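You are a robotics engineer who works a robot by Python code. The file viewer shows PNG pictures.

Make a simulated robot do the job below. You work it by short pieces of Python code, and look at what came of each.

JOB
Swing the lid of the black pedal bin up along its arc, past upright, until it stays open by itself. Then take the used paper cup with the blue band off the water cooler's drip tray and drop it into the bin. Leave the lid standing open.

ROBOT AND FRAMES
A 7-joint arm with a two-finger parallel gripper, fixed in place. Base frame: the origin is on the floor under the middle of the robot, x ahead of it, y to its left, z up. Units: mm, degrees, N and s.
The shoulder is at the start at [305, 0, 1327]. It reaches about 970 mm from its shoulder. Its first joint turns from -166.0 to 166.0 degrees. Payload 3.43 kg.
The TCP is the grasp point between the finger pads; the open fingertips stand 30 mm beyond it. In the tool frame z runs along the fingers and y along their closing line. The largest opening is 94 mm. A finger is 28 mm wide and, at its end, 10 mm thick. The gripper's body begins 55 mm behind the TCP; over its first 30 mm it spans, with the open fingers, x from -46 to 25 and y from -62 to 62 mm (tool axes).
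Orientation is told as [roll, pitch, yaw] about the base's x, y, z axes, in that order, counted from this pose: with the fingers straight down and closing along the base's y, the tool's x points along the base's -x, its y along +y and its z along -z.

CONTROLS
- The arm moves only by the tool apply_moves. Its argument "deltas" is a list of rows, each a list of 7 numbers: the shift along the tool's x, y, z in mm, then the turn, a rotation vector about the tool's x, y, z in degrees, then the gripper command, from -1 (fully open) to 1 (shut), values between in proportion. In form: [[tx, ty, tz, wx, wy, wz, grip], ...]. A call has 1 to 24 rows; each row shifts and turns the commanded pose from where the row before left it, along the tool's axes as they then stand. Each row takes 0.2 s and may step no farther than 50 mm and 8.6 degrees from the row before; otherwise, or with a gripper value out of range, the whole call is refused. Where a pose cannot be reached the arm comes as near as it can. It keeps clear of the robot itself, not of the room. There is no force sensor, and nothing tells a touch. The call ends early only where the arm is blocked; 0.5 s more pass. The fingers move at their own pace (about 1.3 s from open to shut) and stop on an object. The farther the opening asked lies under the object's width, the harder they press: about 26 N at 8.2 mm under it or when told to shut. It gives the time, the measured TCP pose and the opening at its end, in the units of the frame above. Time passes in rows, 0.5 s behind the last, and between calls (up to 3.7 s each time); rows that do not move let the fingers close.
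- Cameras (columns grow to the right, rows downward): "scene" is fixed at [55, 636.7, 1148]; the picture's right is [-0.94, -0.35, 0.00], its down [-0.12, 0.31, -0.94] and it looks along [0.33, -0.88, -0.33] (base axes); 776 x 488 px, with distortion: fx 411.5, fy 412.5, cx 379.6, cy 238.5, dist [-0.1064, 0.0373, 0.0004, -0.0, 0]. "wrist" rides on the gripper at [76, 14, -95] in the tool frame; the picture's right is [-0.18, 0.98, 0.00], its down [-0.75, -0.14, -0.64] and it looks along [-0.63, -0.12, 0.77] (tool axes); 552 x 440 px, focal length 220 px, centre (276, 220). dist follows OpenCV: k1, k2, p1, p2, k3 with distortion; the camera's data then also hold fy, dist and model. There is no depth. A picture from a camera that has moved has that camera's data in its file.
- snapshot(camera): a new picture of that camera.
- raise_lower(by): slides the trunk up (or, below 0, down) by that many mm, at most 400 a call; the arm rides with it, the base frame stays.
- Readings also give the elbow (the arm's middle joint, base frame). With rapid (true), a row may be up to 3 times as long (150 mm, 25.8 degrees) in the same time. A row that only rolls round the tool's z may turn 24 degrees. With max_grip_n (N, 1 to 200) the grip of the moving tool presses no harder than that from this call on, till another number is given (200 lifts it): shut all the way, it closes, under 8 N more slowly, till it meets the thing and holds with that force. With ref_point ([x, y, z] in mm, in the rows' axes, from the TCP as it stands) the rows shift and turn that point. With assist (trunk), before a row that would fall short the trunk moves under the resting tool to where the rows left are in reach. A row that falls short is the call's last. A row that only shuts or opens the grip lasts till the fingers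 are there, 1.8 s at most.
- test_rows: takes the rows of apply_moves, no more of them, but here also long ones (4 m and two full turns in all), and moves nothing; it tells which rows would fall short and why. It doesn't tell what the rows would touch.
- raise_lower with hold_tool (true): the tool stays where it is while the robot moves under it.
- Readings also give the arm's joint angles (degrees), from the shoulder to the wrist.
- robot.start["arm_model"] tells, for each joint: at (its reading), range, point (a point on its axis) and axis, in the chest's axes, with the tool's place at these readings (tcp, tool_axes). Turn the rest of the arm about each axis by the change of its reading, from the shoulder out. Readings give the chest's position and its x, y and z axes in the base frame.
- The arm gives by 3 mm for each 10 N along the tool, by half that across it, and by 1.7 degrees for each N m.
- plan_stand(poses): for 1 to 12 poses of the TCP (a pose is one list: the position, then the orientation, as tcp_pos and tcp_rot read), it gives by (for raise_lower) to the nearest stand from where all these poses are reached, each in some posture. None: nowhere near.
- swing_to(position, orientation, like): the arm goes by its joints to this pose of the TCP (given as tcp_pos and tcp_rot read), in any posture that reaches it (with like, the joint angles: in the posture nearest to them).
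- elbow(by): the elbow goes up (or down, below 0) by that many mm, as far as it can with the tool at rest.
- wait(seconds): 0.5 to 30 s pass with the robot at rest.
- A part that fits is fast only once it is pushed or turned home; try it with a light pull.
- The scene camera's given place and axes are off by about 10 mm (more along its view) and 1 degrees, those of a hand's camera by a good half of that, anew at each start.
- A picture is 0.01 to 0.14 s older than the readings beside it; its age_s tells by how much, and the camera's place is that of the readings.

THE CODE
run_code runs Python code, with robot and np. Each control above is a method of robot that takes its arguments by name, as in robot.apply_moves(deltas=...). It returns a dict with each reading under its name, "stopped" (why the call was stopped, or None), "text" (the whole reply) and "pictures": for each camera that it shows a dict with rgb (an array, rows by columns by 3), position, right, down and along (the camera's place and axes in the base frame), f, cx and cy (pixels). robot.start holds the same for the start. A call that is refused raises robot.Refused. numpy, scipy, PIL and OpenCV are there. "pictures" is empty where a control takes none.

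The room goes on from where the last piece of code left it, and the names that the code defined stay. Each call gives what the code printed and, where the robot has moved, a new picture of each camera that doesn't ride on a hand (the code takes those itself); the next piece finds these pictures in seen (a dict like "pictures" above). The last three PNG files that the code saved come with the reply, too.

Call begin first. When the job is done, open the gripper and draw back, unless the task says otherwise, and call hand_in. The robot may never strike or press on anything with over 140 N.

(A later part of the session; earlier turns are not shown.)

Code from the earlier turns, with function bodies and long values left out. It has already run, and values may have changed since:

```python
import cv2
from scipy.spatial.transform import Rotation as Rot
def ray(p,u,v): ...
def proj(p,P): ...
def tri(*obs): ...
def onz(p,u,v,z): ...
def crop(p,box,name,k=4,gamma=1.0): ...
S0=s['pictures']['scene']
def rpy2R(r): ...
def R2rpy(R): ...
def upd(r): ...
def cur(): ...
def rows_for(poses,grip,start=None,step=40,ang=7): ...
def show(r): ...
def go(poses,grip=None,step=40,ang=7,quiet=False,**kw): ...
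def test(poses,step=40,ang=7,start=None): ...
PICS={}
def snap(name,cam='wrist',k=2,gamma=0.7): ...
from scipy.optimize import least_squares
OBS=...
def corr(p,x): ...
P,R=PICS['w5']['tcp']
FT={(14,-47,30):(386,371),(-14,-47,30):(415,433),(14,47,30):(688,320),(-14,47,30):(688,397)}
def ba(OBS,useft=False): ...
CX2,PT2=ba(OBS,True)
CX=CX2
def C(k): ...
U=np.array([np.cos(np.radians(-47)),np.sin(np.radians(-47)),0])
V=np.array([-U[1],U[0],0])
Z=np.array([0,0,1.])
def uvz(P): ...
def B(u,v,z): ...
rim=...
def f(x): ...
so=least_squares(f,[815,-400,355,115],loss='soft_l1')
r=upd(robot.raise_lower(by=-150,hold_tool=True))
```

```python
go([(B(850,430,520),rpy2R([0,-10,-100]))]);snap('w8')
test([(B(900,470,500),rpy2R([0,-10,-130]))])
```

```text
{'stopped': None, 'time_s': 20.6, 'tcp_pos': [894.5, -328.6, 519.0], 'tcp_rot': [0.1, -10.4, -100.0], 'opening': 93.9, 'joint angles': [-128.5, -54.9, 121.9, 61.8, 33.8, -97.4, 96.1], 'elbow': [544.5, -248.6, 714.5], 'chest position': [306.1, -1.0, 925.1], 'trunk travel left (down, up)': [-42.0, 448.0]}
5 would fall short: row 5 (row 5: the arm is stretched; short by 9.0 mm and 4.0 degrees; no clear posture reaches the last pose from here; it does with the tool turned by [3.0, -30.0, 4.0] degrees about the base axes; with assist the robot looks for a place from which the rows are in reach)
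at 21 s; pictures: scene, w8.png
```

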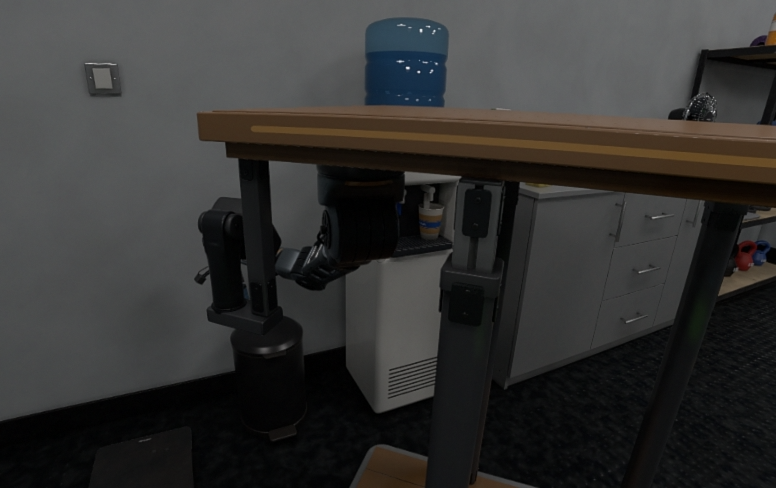

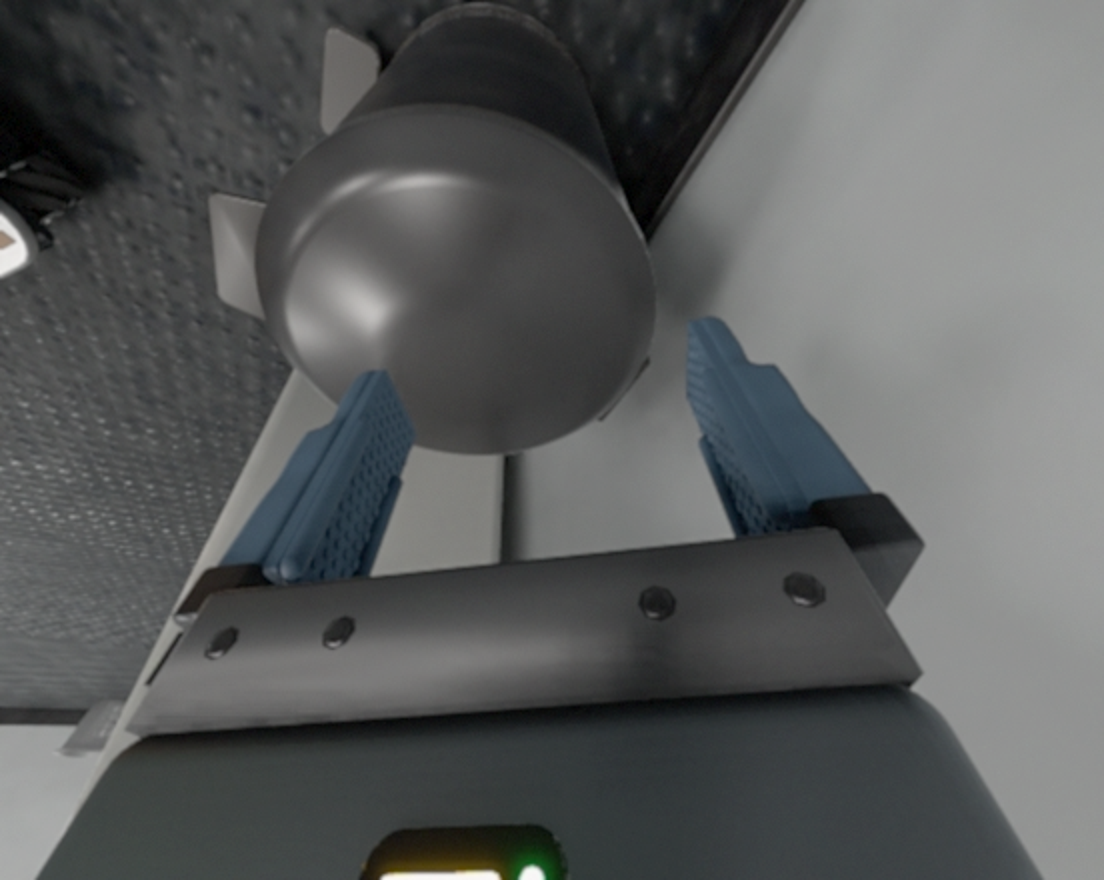

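```python
OBS['tabL']['w8']=(218,298);OBS['tabR']['w8']=(208,194);OBS['hL']['w8']=(602,421);OBS['hR']['w8']=(650,359);OBS['pedR']['w8']=(327,26)
CX,PT=ba(OBS,True)
for n in PT: print(n,uvz(PT[n]))
rim['w8']=[(256,260),(290,172),(360,120),(450,104),(560,140),(630,212),(656,290),(560,437),(480,454),(300,370)]
so=least_squares(f,[815,-400,355,115],loss='soft_l1');print(so.x,uvz(so.x[:3]),so.fun)
# skirting top line (wall edge)
sk=[('w8',804,2),('w8',650,242),('w6',1100,213),('w6',755,271),('w6',290,351),('w5',1100,175),('w5',710,245),('w5',305,316),('w7',135,167),('w7',410,249),('w2',1100,325),('w2',790,367),('w2',440,419),('w3',1100,420),('w4',1100,295),('w4',815,415)]
def g(x):
    return [ (lambda q:q[0]-x[0]-x[1]*(q[1]-330))(uvz(onz(C(k),u/2,v/2,x[2]))) for k,u,v in sk]
so=least_squares(g,[1050,0,90]);print(so.x,so.x[1],so.fun)
```

```text
cam [2.81, -3.18, 1.5, -0.36, 0.64, -0.32] rms 0.8139808484575923
tabL [ 695.6 -316.6  355.6]
tabR [ 742.6 -270.7  353.8]
pedL [ 667.6 -306.2   34.3]
pedR [ 730.4 -242.6   42.1]
logo [1143.5  -83.3   27.5]
disp [976.5  85.6  22.5]
coolB [ 678.2 -740.6   25.1]
hL [ 883.2 -507.4  357.2]
hR [ 931.7 -459.1  356. ]
tabL [705.9 292.8 355.6]
tabR [704.4 358.5 353.8]
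pedL [679.2 279.4  34.3]
pedR [675.6 368.7  42.1]
logo [840.7 779.5  27.5]
disp [603.3 772.6  22.5]
coolB [1004.1   -9.1   25.1]
hL [973.4 299.9 357.2]
hR [971.2 368.3 356. ]
[ 821.3 -396.1  355.2  124.2] [849.9 330.5 355.2] [ 0.   0.1  1.4  2.   1.3  0.3  1.1  0.2  0.2 -0.9 -1.1  0.3 -3.8 -4.5 -0.2 -6.1 -1.3  0.9  1.2  0.7  1.  -2.4 -0.2 -2.1 -2.5 -5.4  0.  -0.1  1.8
  3.8  3.6  1.3 -0.5 -2.4  1.1 -0.9]
[1035.8   -0.   102.1] -0.03083915747539725 [ 0.3  1.8  2.3  0.8  1.2 -0.7  1.4  0.6 -2.5 -3.8 -1.2 -5.3  1.4 -3.   7.  -0.2]
at 21 s; pictures: none, as the robot has not moved
```

```python
YAW=-45.3
U=np.array([np.cos(np.radians(YAW)),np.sin(np.radians(YAW)),0]);V=np.array([-U[1],U[0],0])
for n in PT: print(n,uvz(PT[n]))
VB=304.5
def Rt(a,yaw=None): return rpy2R([0,-(90-a),YAW if yaw is None else yaw])   # a: degrees below horizontal
print(uvz(np.array([821.3,-396.1,355])))
HU,HZ=976,353
def arc(th,rad=251,a=None):
    if a is None: a=th*0.5
    R=Rt(a);t=np.radians(th)
    tip=B(HU-rad*np.cos(t),VB,HZ+rad*np.sin(t))
    return tip-R@np.array([-14,0,30.]),R
path=[(B(660,VB,480),Rt(55)),(B(640,VB,324),Rt(0)),(B(698,VB,324),Rt(0))]+[arc(t) for t in range(0,101,20)]
test(path,step=400,ang=90)
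```

```text
tabL [714.3 271.7 355.6]
tabR [714.8 337.4 353.8]
pedL [687.2 259.1  34.3]
pedR [686.2 348.5  42.1]
logo [863.5 754.2  27.5]
disp [626.  754.3  22.5]
coolB [1003.4  -38.9   25.1]
hL [981.9 270.9 357.2]
hR [981.7 339.3 356. ]
[859.2 305.2 355. ]
9 every row is in reach
at 21 s; pictures: scene
```

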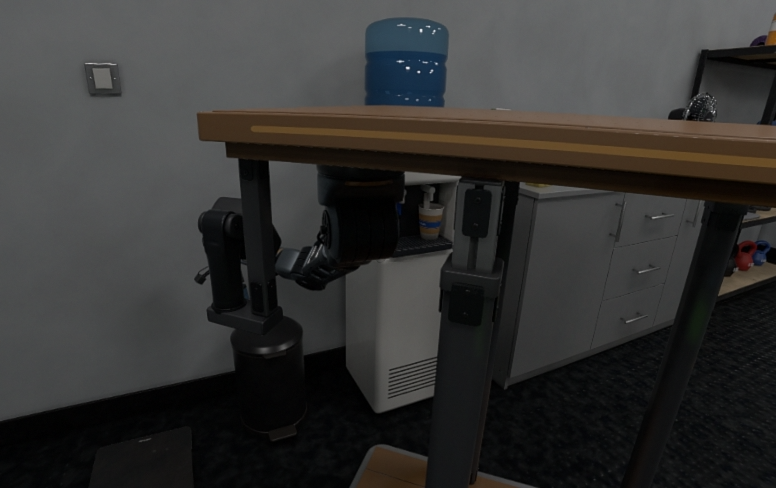

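```python
go([(B(660,VB,480),Rt(55))],grip=1.0,max_grip_n=20)
go([(B(640,VB,324),Rt(0))]);snap('w9')
print(uvz(cur()[0]))
```

```text
{'stopped': None, 'time_s': 22.8, 'tcp_pos': [679.1, -254.6, 480.0], 'tcp_rot': [0.2, -35.2, -45.1], 'opening': 27.1, 'joint angles': [-70.2, -43.7, 66.1, 122.5, 8.2, -82.7, 63.6], 'elbow': [249.5, -265.0, 624.6], 'chest position': [306.9, 0.1, 925.9], 'trunk travel left (down, up)': [-42.0, 448.0]}
{'stopped': None, 'time_s': 25.0, 'tcp_pos': [668.3, -239.6, 324.0], 'tcp_rot': [-15.0, -89.6, -30.6], 'opening': 0.2, 'joint angles': [-61.2, -27.0, 38.8, 76.6, -87.4, -65.1, 127.2], 'elbow': [250.7, -149.0, 556.4], 'chest position': [306.8, 0.2, 926.4], 'trunk travel left (down, up)': [-42.0, 448.0]}
[640.4 306.5 324. ]
at 25 s; pictures: scene, w9.png
```

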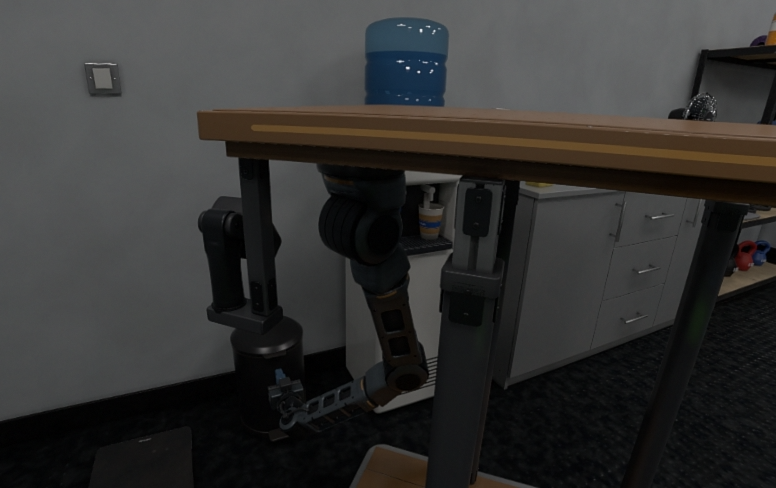

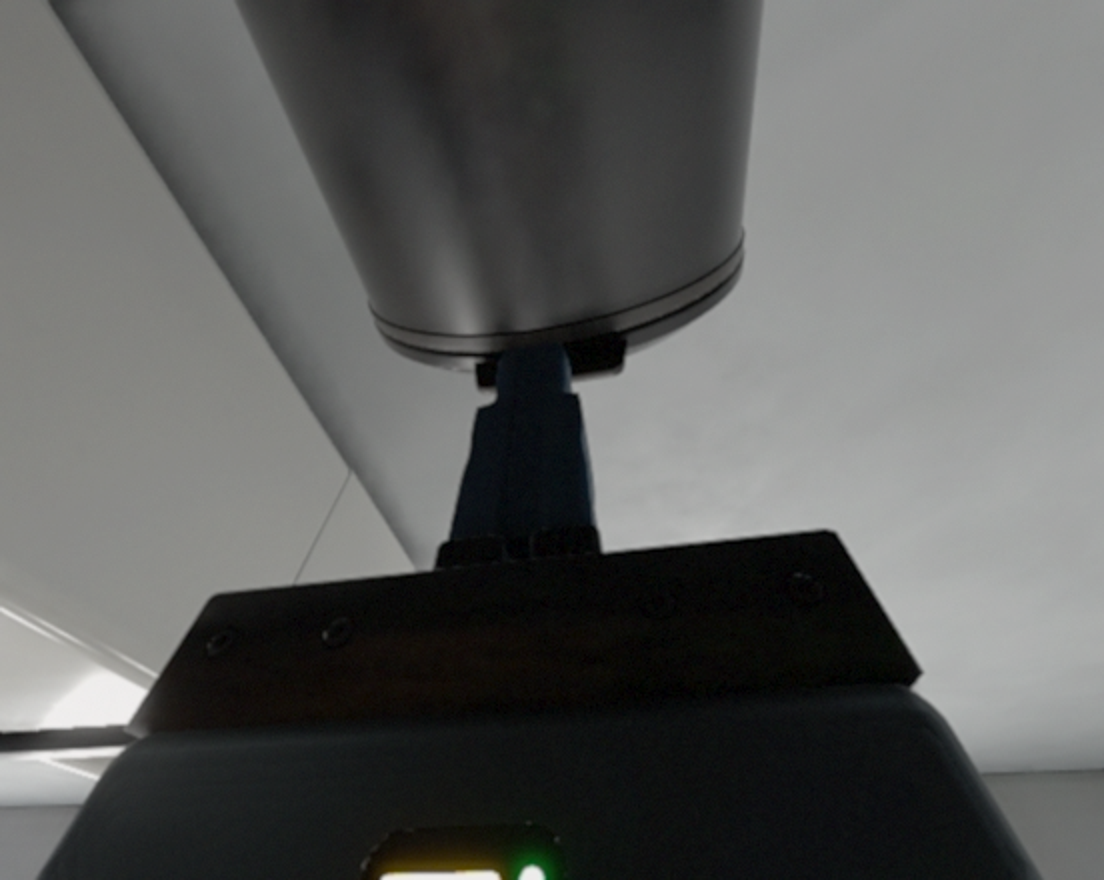

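```python
print(proj(C('w9'),[PT['tabL'],PT['tabR']])*2)
OBS['tabL']['w9']=(477,388);OBS['tabR']['w9']=(623,372)
CX,PT=ba(OBS,True)
for n in PT: print(n,uvz(PT[n]))
# body radius from silhouette
cen=B(859,305,0)
for u,v in [(237,2),(368,300),(762,2),(743,225)]:
    o,d=ray(C('w9'),u/2,v/2);d2=d[:2]/np.linalg.norm(d[:2]);w=cen[:2]-o[:2]
    t=(w@d2)/np.linalg.norm(d[:2])
    print(d2[0]*w[1]-d2[1]*w[0],o[2]+t*d[2])
crop(PICS['w9'],(170,100,390,230),'a.png',5,0.5)
```

```text
[[479.6 399. ]
 [623.  373.8]]
cam [2.92, -3.31, 2.42, -0.38, 0.66, -0.32] rms 0.901750050505428
tabL [ 696.5 -317.6  353.9]
tabR [ 743.1 -271.2  353.5]
pedL [ 668.  -306.4   34.5]
pedR [ 730.7 -243.2   42.1]
logo [1143.8  -83.8   27.2]
disp [976.6  84.9  22.8]
coolB [ 678.9 -740.3   25.3]
hL [ 883.4 -507.1  357.4]
hR [ 931.7 -459.   356.3]
tabL [715.6 271.7 353.9]
tabR [715.5 337.4 353.5]
pedL [687.7 259.3  34.5]
pedR [686.8 348.3  42.1]
logo [864.1 754.1  27.2]
disp [626.6 753.9  22.8]
coolB [1003.8  -38.2   25.3]
hL [981.8 271.2 357.4]
hR [981.6 339.3 356.3]
118.80346610736922 204.14283997026808
120.61426074680132 333.5754017085539
-120.34683097885194 241.42149483136805
-121.42864143332226 333.1708717428722
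at 25 s; pictures: a.png
```

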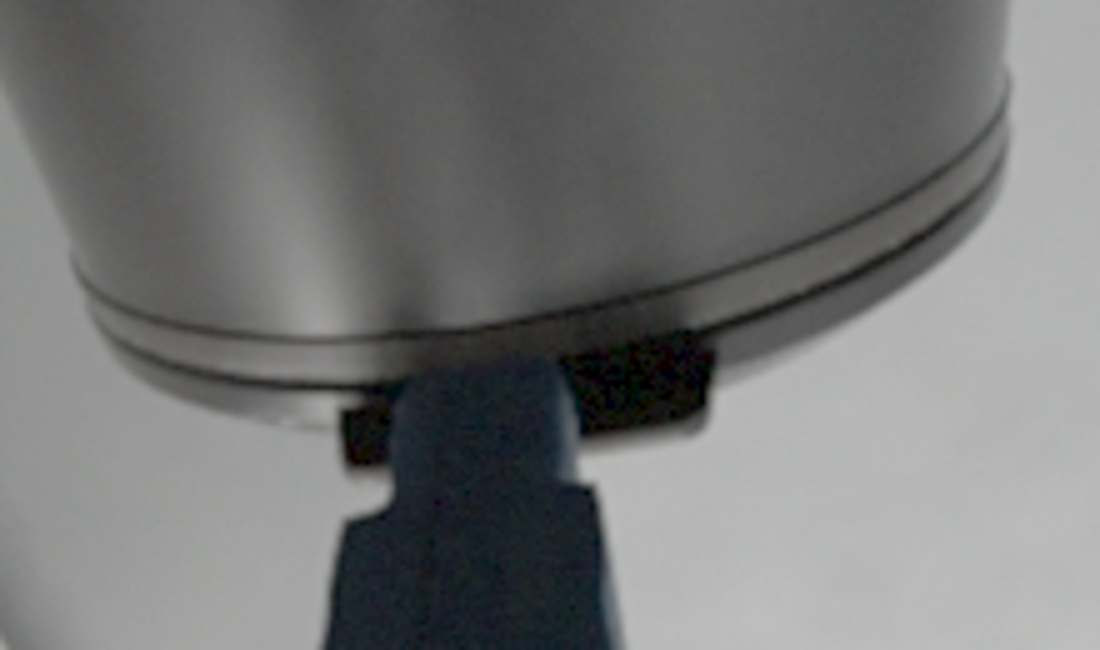

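```python
HU,HZ=977,351
go([(B(700,VB,322),Rt(0))],step=15);print(uvz(cur()[0]));snap('w10',gamma=0.6)
go([arc(t,247) for t in (0,3,6,9,12,15)],step=10);print(uvz(cur()[0]));snap('w11',gamma=0.6)
```

```text
{'stopped': None, 'time_s': 26.3, 'tcp_pos': [709.3, -282.8, 323.4], 'tcp_rot': [168.6, -89.8, 146.2], 'opening': 0.2, 'joint angles': [-70.5, -24.1, 54.3, 68.7, -91.3, -58.2, 131.0], 'elbow': [291.0, -146.8, 549.8], 'chest position': [306.9, 0.2, 926.3], 'trunk travel left (down, up)': [-42.0, 448.0]}
[699.9 305.3 323.4]
{'stopped': None, 'time_s': 29.1, 'tcp_pos': [713.0, -290.5, 405.1], 'tcp_rot': [0.1, -82.3, -45.4], 'opening': 0.2, 'joint angles': [-59.4, -30.5, 49.3, 93.5, -69.2, -52.2, 104.6], 'elbow': [238.0, -169.4, 565.2], 'chest position': [306.9, 0.1, 926.3], 'trunk travel left (down, up)': [-42.0, 448.0]}
[708.  302.5 405.1]
at 29 s; pictures: scene, w10.png, w11.png
```

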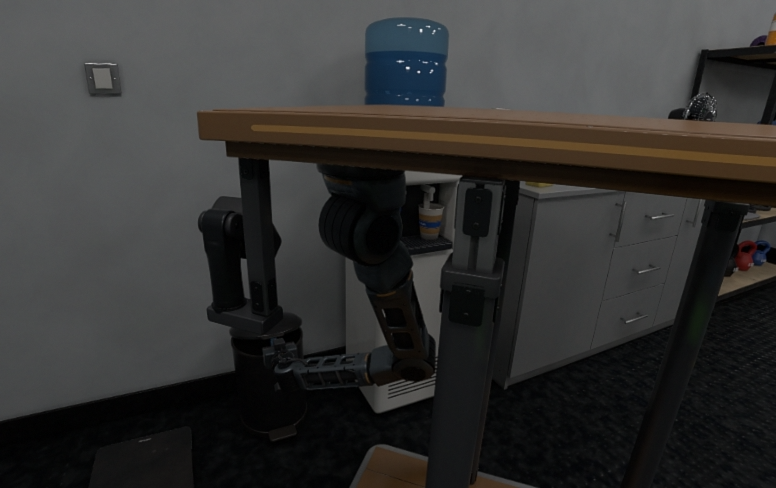

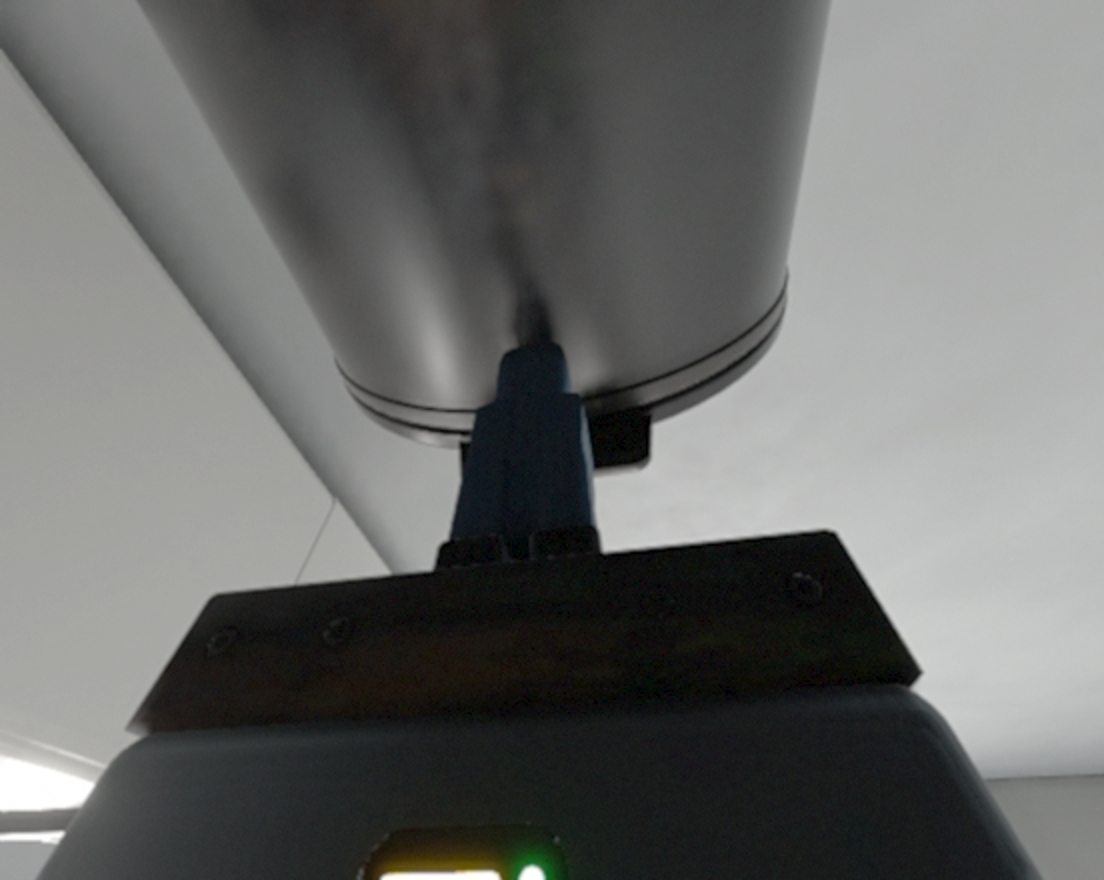

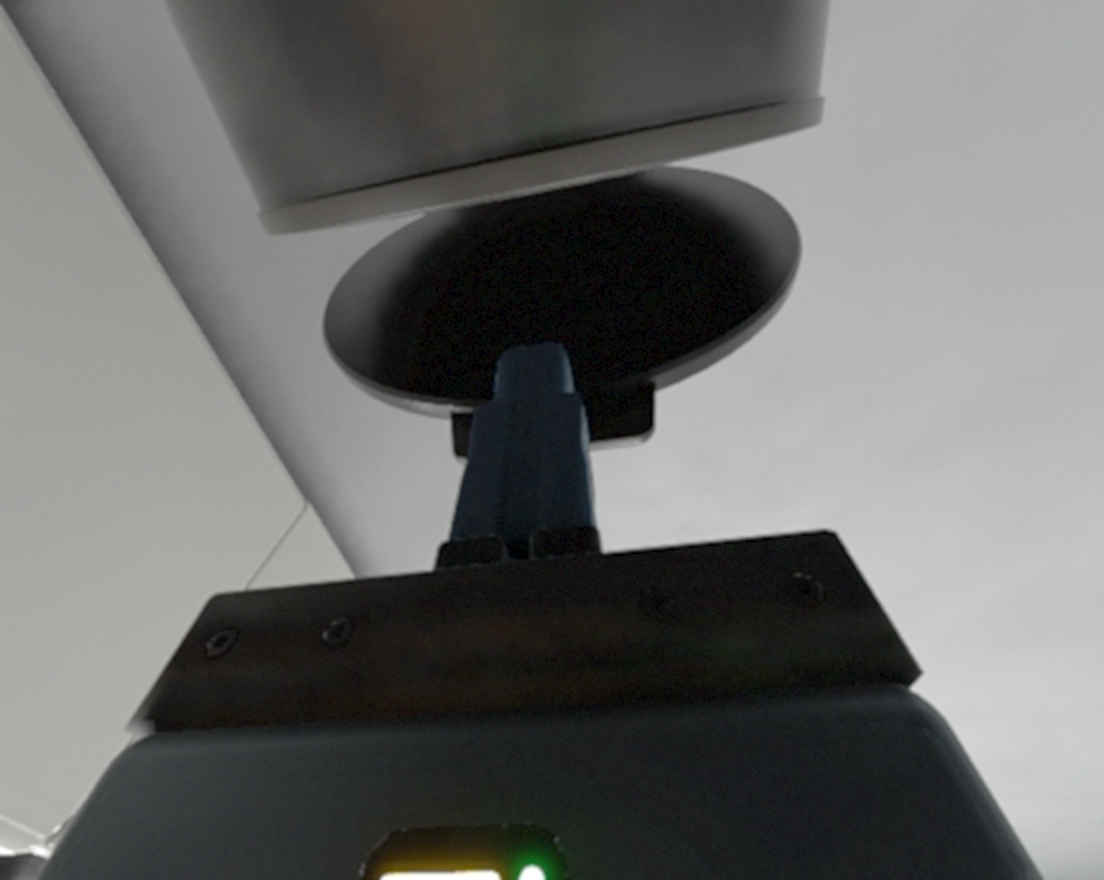

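```python
go([arc(t,r_) for t,r_ in zip(range(18,52,4),np.linspace(246,242,9))],step=20);print(uvz(cur()[0]));snap('w12',gamma=0.6)
```

```text
{'stopped': None, 'time_s': 31.4, 'tcp_pos': [770.9, -343.8, 537.4], 'tcp_rot': [0.6, -65.5, -46.2], 'opening': 0.2, 'joint angles': [-75.7, -38.7, 75.9, 110.6, -19.5, -62.3, 66.6], 'elbow': [281.2, -249.0, 607.6], 'chest position': [306.1, -0.5, 926.7], 'trunk travel left (down, up)': [-42.0, 448.0]}
[786.6 306.1 537.4]
at 31 s; pictures: scene, w12.png
```

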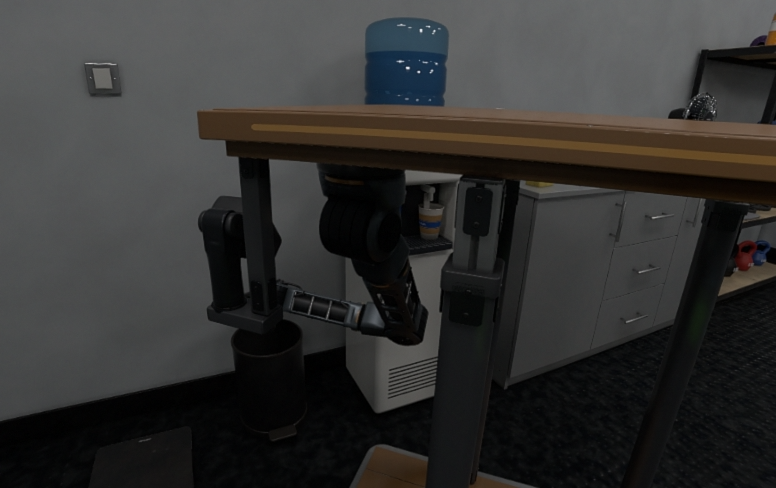

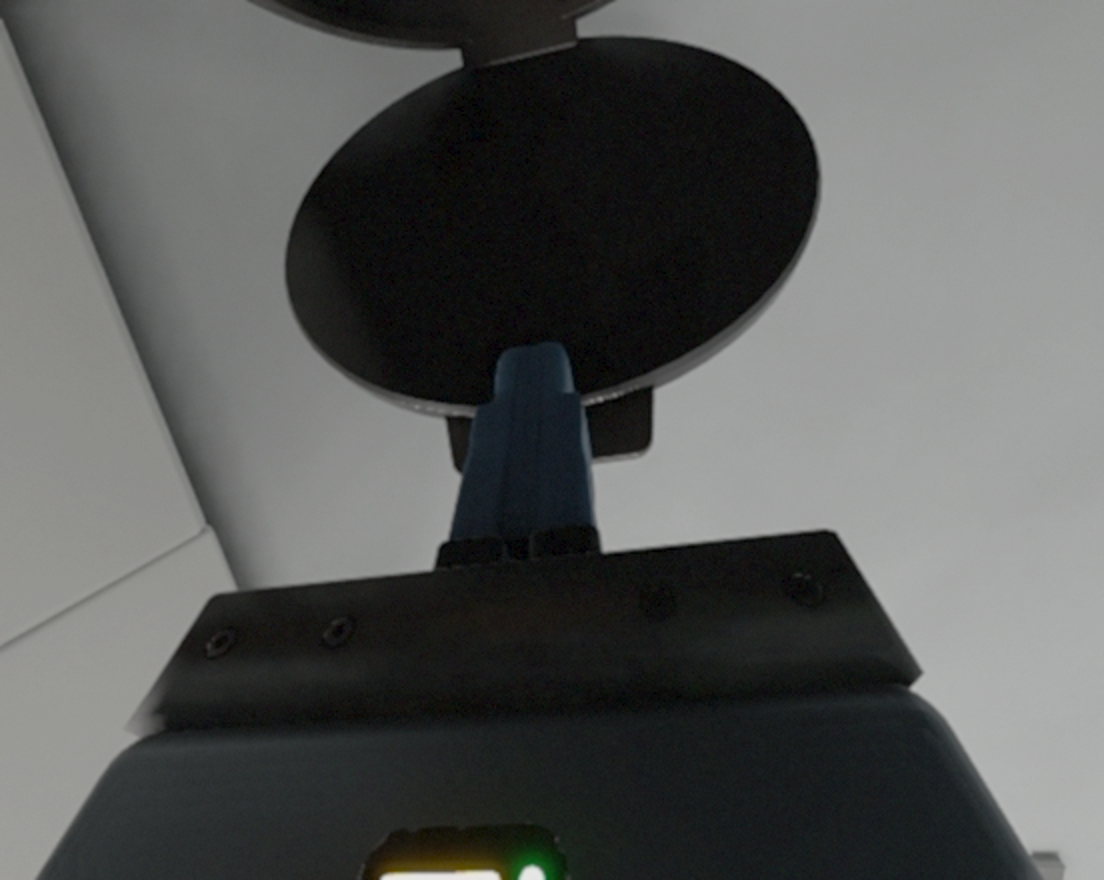

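```python
go([arc(t,240) for t in (53,56,60,64,68,72,76,80)],step=20);print(uvz(cur()[0]));snap('w13',gamma=0.6)
```

```text
{'stopped': None, 'time_s': 33.9, 'tcp_pos': [851.4, -429.6, 593.8], 'tcp_rot': [-0.1, -49.5, -44.7], 'opening': 0.2, 'joint angles': [-96.7, -55.2, 96.7, 94.3, 15.3, -67.6, 56.7], 'elbow': [382.1, -329.1, 700.8], 'chest position': [306.0, -0.2, 925.9], 'trunk travel left (down, up)': [-42.0, 448.0]}
[904.2 303.  593.8]
at 34 s; pictures: scene, w13.png
```

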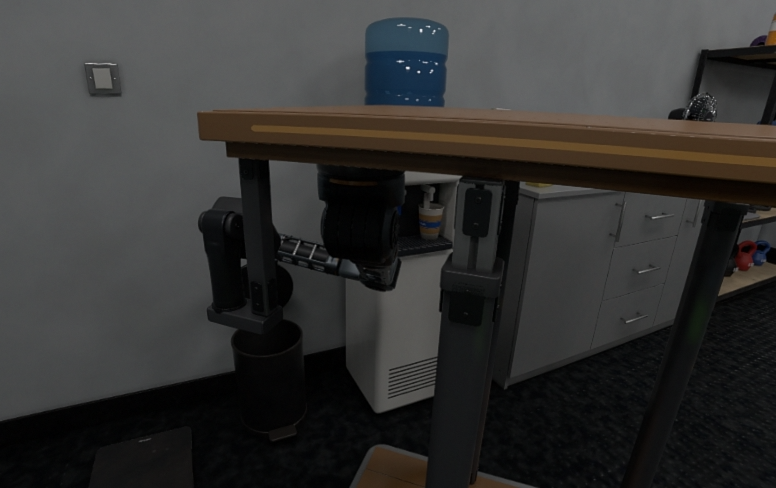

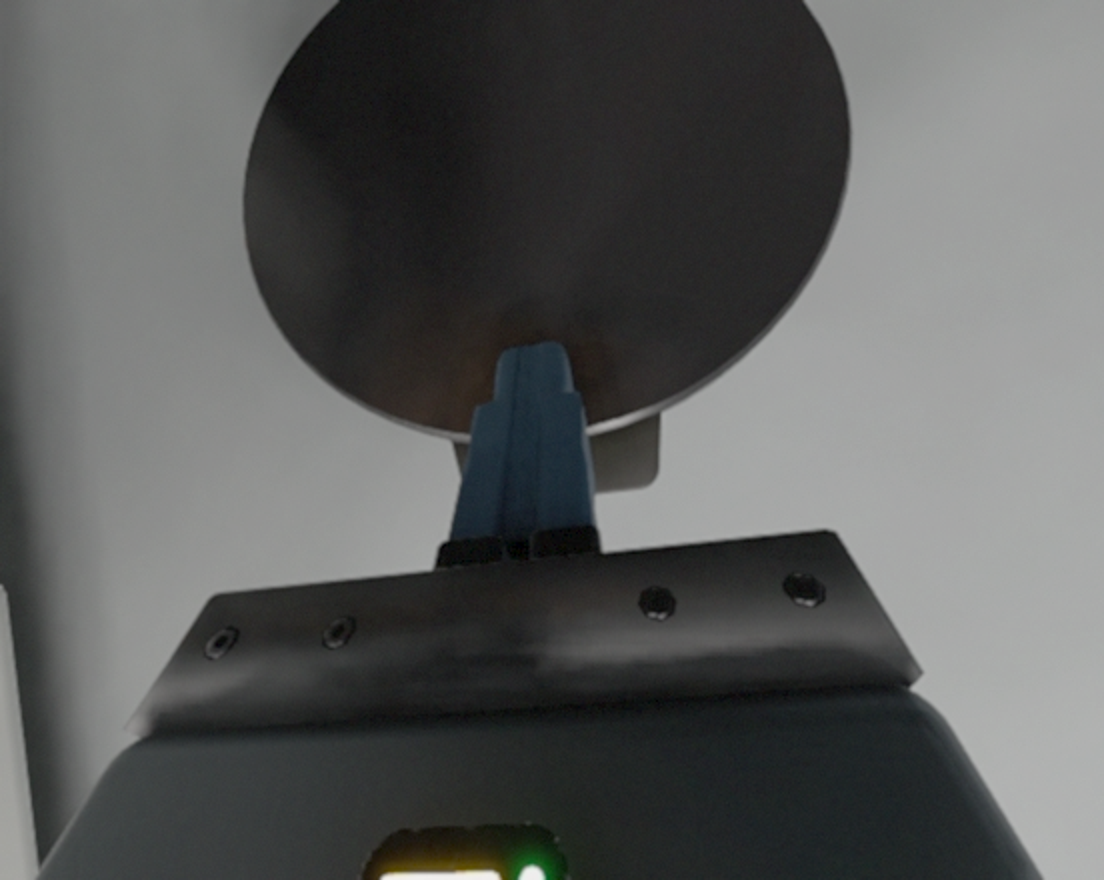

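```python
go([arc(t,240,40) for t in np.arange(81,93.1,1.0)],step=20);print(uvz(cur()[0]));snap('w14',gamma=0.6)
upd(robot.wait(seconds=1.5));snap('w15',gamma=0.6)
```

```text
{'stopped': None, 'time_s': 36.9, 'tcp_pos': [889.0, -465.3, 598.8], 'tcp_rot': [-0.4, -50.0, -44.9], 'opening': 0.2, 'joint angles': [-102.9, -58.7, 100.0, 83.0, 18.0, -62.3, 55.4], 'elbow': [419.4, -330.0, 720.0], 'chest position': [306.0, -0.2, 925.9], 'trunk travel left (down, up)': [-42.0, 448.0]}
[956.1 304.6 598.8]
at 38 s; pictures: scene, w14.png, w15.png
```

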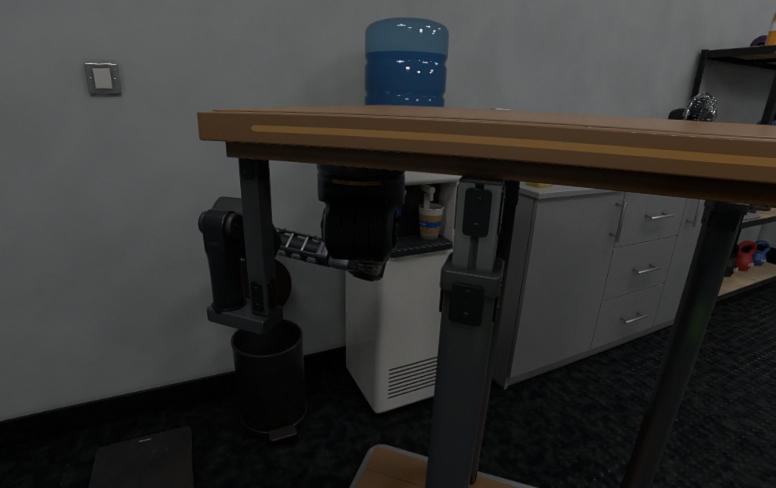

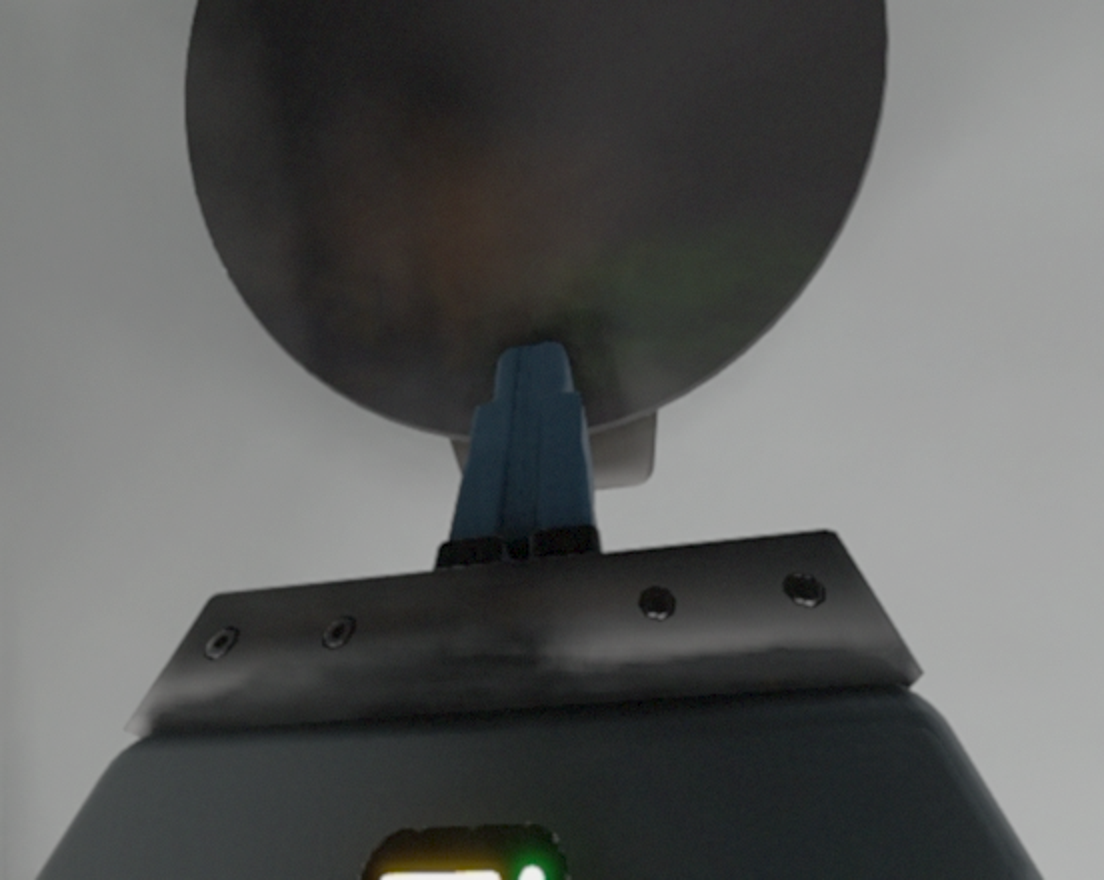

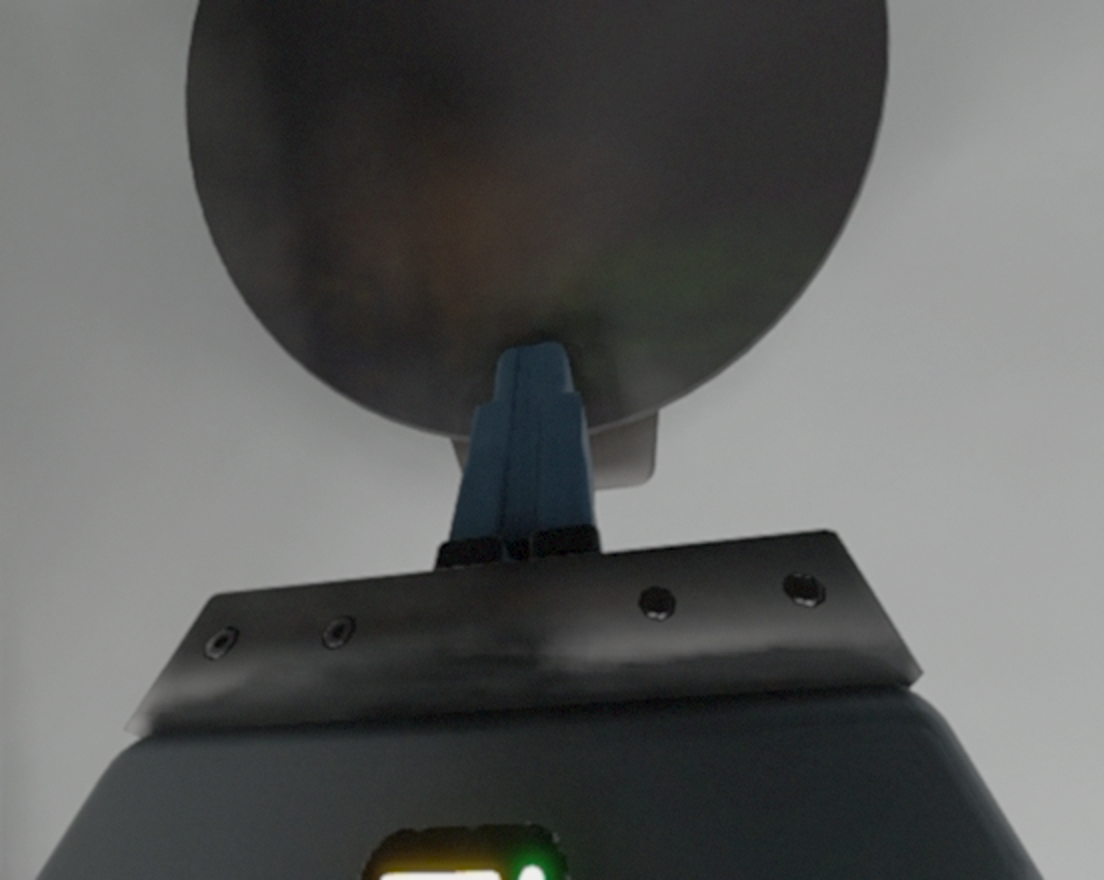

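```python
def lid_edge(p,thr=None):
    g=cv2.GaussianBlur(p['rgb'].astype(np.float32).mean(2),(0,0),0.8)
    return g
def lidfit(k,x0=95,verbose=True):
    p=C(k);g=lid_edge(p)
    from scipy.ndimage import map_coordinates
    def pts(th,dv=0,dr=0):
        t=np.radians(th);e=-np.cos(t)*U+np.sin(t)*Z
        c=B(HU,305+dv,HZ)+e*(118+dr)
        ph=np.radians(np.r_[np.arange(30,130,4),-np.arange(30,130,4)])
        return c,c+124*(np.outer(np.cos(ph),e)+np.outer(np.sin(ph),V))
    best=[]
    for th in np.arange(x0-15,x0+15,0.5):
        for dv in range(-6,7,2):
            for dr in range(-6,9,2):
                c,q=pts(th,dv,dr);a=proj(p,c+(q-c)*0.99);b=proj(p,c+(q-c)*1.01)
                ok=(a[:,1]>2)&(a[:,1]<260)&(a[:,0]>2)&(a[:,0]<550)
                if ok.sum()<10: continue
                sc=np.mean(map_coordinates(g,[b[ok,1]-.5,b[ok,0]-.5],order=1)-map_coordinates(g,[a[ok,1]-.5,a[ok,0]-.5],order=1))
                best.append((round(float(sc),1),th,dv,dr))
    best.sort(reverse=True);print(k,best[:3])
lidfit('w13',80);lidfit('w15')
go([arc(t,240,40) for t in np.arange(93.5,97.1,0.5)],step=20);print(uvz(cur()[0]))
upd(robot.wait(seconds=1.0));snap('w16',gamma=0.6);lidfit('w16')
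```

```text
w13 [(42.2, np.float64(83.5), 0, 6), (41.8, np.float64(83.0), 0, 6), (38.9, np.float64(82.5), 0, 4)]
w15 [(48.8, np.float64(95.5), 2, 6), (46.9, np.float64(96.0), 2, 8), (46.8, np.float64(95.0), 2, 6)]
{'stopped': None, 'time_s': 40.4, 'tcp_pos': [902.5, -476.9, 597.8], 'tcp_rot': [0.2, -50.2, -45.4], 'opening': 0.2, 'joint angles': [-105.0, -59.7, 101.0, 78.6, 19.2, -59.7, 54.8], 'elbow': [432.5, -329.4, 726.6], 'chest position': [305.9, -0.0, 926.0], 'trunk travel left (down, up)': [-42.0, 448.0]}
[973.8 306.  597.8]
w16 [(44.1, np.float64(100.0), 2, 8), (42.5, np.float64(99.5), 2, 8), (40.5, np.float64(100.5), 2, 8)]
at 41 s; pictures: scene, w16.png
```

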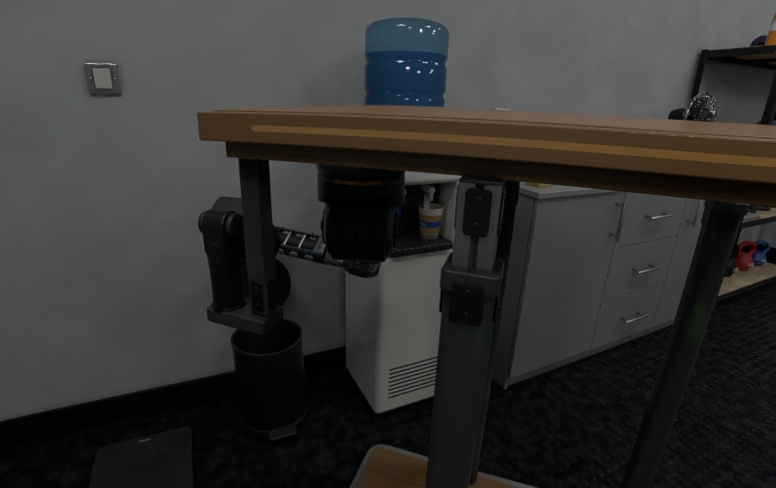

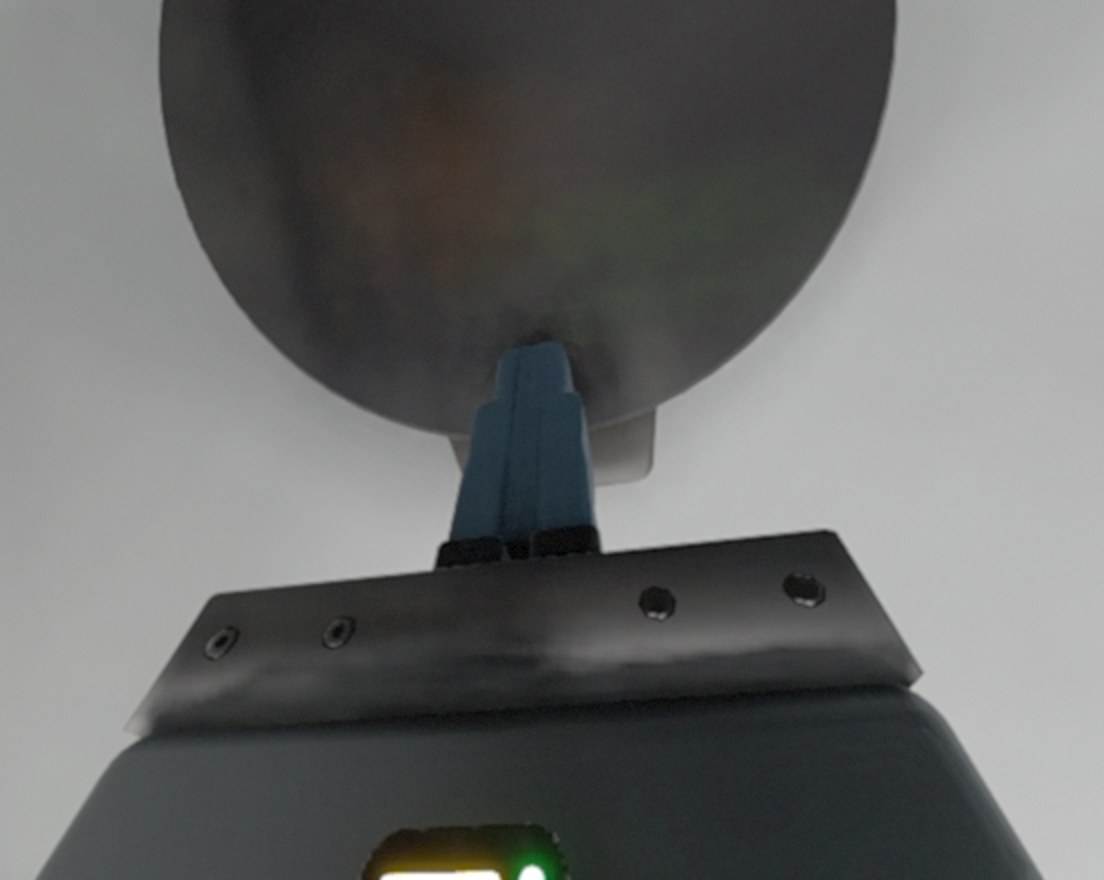

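```python
P,R=cur()
go([(P-25*U,R)],step=8);print(uvz(cur()[0]))
upd(robot.wait(seconds=2.0));snap('w17',gamma=0.6);lidfit('w17')
```

```text
{'stopped': None, 'time_s': 42.7, 'tcp_pos': [884.4, -461.1, 596.4], 'tcp_rot': [0.2, -50.1, -45.5], 'opening': 0.2, 'joint angles': [-102.0, -58.1, 99.6, 84.6, 17.5, -62.7, 55.9], 'elbow': [413.6, -330.4, 718.9], 'chest position': [306.0, -0.2, 925.9], 'trunk travel left (down, up)': [-42.0, 448.0]}
[949.8 304.3 596.4]
w17 [(48.1, np.float64(98.5), 2, 8), (44.8, np.float64(99.0), 2, 8), (43.2, np.float64(98.0), 2, 6)]
at 45 s; pictures: scene, w17.png
```

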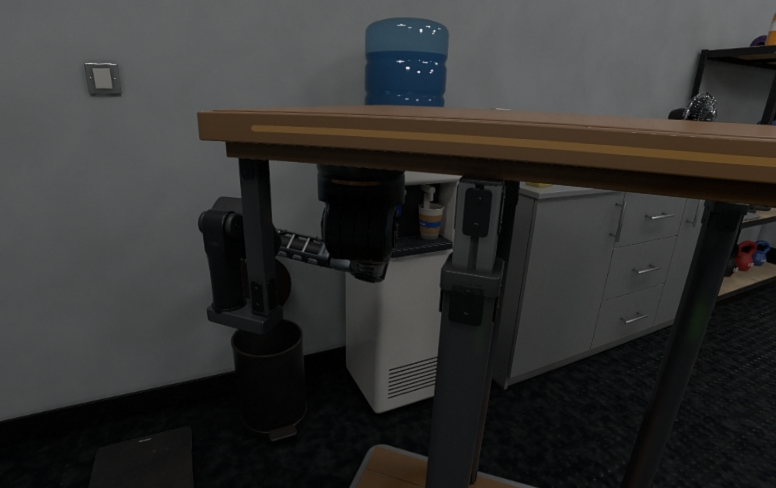

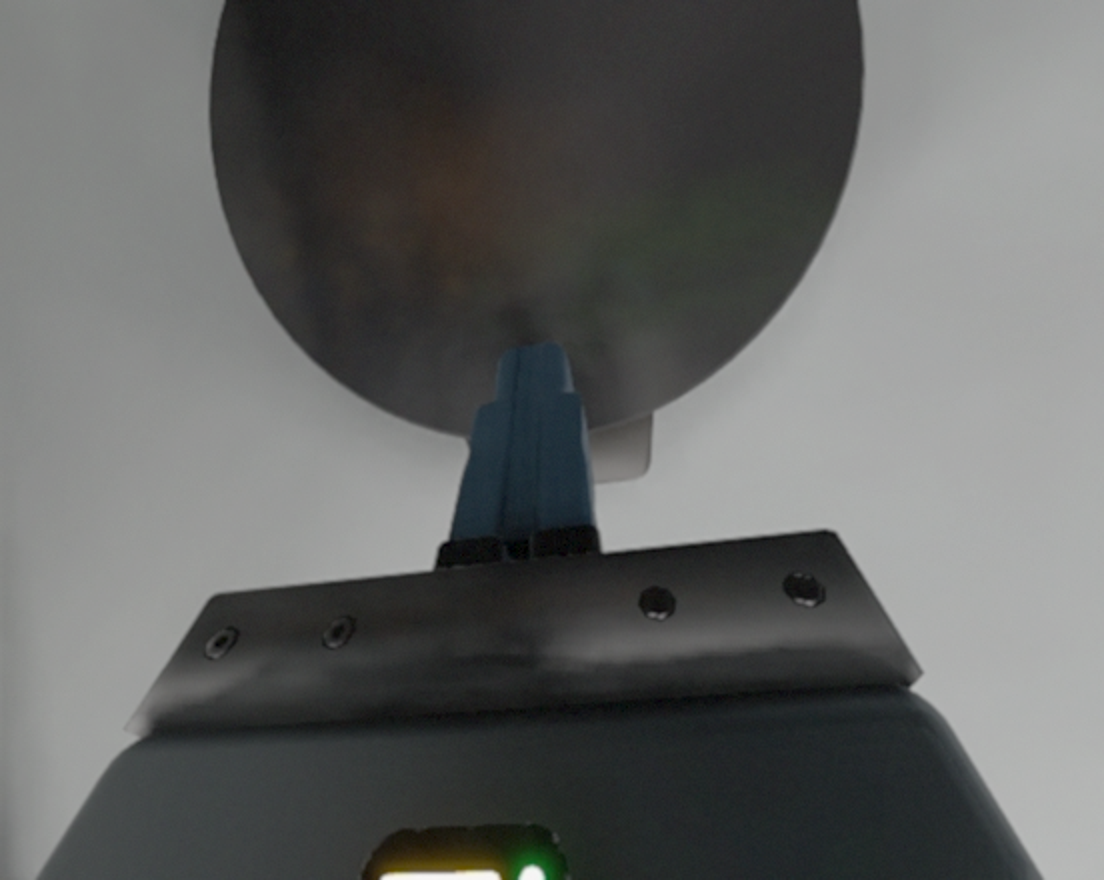

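```python
go([(B(800,VB,610),Rt(45)),(B(740,VB,600),Rt(75))],grip=1.0)
go([cur()],grip=-1.0)
upd(robot.wait(seconds=3.0));snap('w18',gamma=0.6);lidfit('w18')
S1=robot.snapshot(camera='scene')['pictures']['scene']
a=np.hstack([S0['rgb'][240:460,200:340],S1['rgb'][240:460,200:340]])
crop({'rgb':a},(0,0,280,220),'a.png',4,0.5)
```

```text
{'stopped': None, 'time_s': 46.9, 'tcp_pos': [736.6, -312.8, 600.5], 'tcp_rot': [0.1, -14.9, -45.2], 'opening': 0.2, 'joint angles': [-92.9, -54.3, 100.4, 110.9, 45.2, -102.1, 56.1], 'elbow': [358.5, -329.5, 696.7], 'chest position': [305.9, -0.1, 926.0], 'trunk travel left (down, up)': [-42.0, 448.0]}
{'stopped': None, 'time_s': 48.6, 'tcp_pos': [736.3, -312.8, 600.8], 'tcp_rot': [0.3, -15.0, -45.2], 'opening': 93.5, 'joint angles': [-92.6, -54.2, 100.4, 111.1, 45.1, -101.9, 56.1], 'elbow': [358.3, -326.6, 698.2], 'chest position': [305.9, -0.1, 926.0], 'trunk travel left (down, up)': [-42.0, 448.0]}
w18 [(11.1, np.float64(102.5), -2, 6), (11.0, np.float64(99.5), 0, 8), (10.8, np.float64(102.0), -2, 6)]
at 52 s; pictures: scene, w18.png, a.png
```

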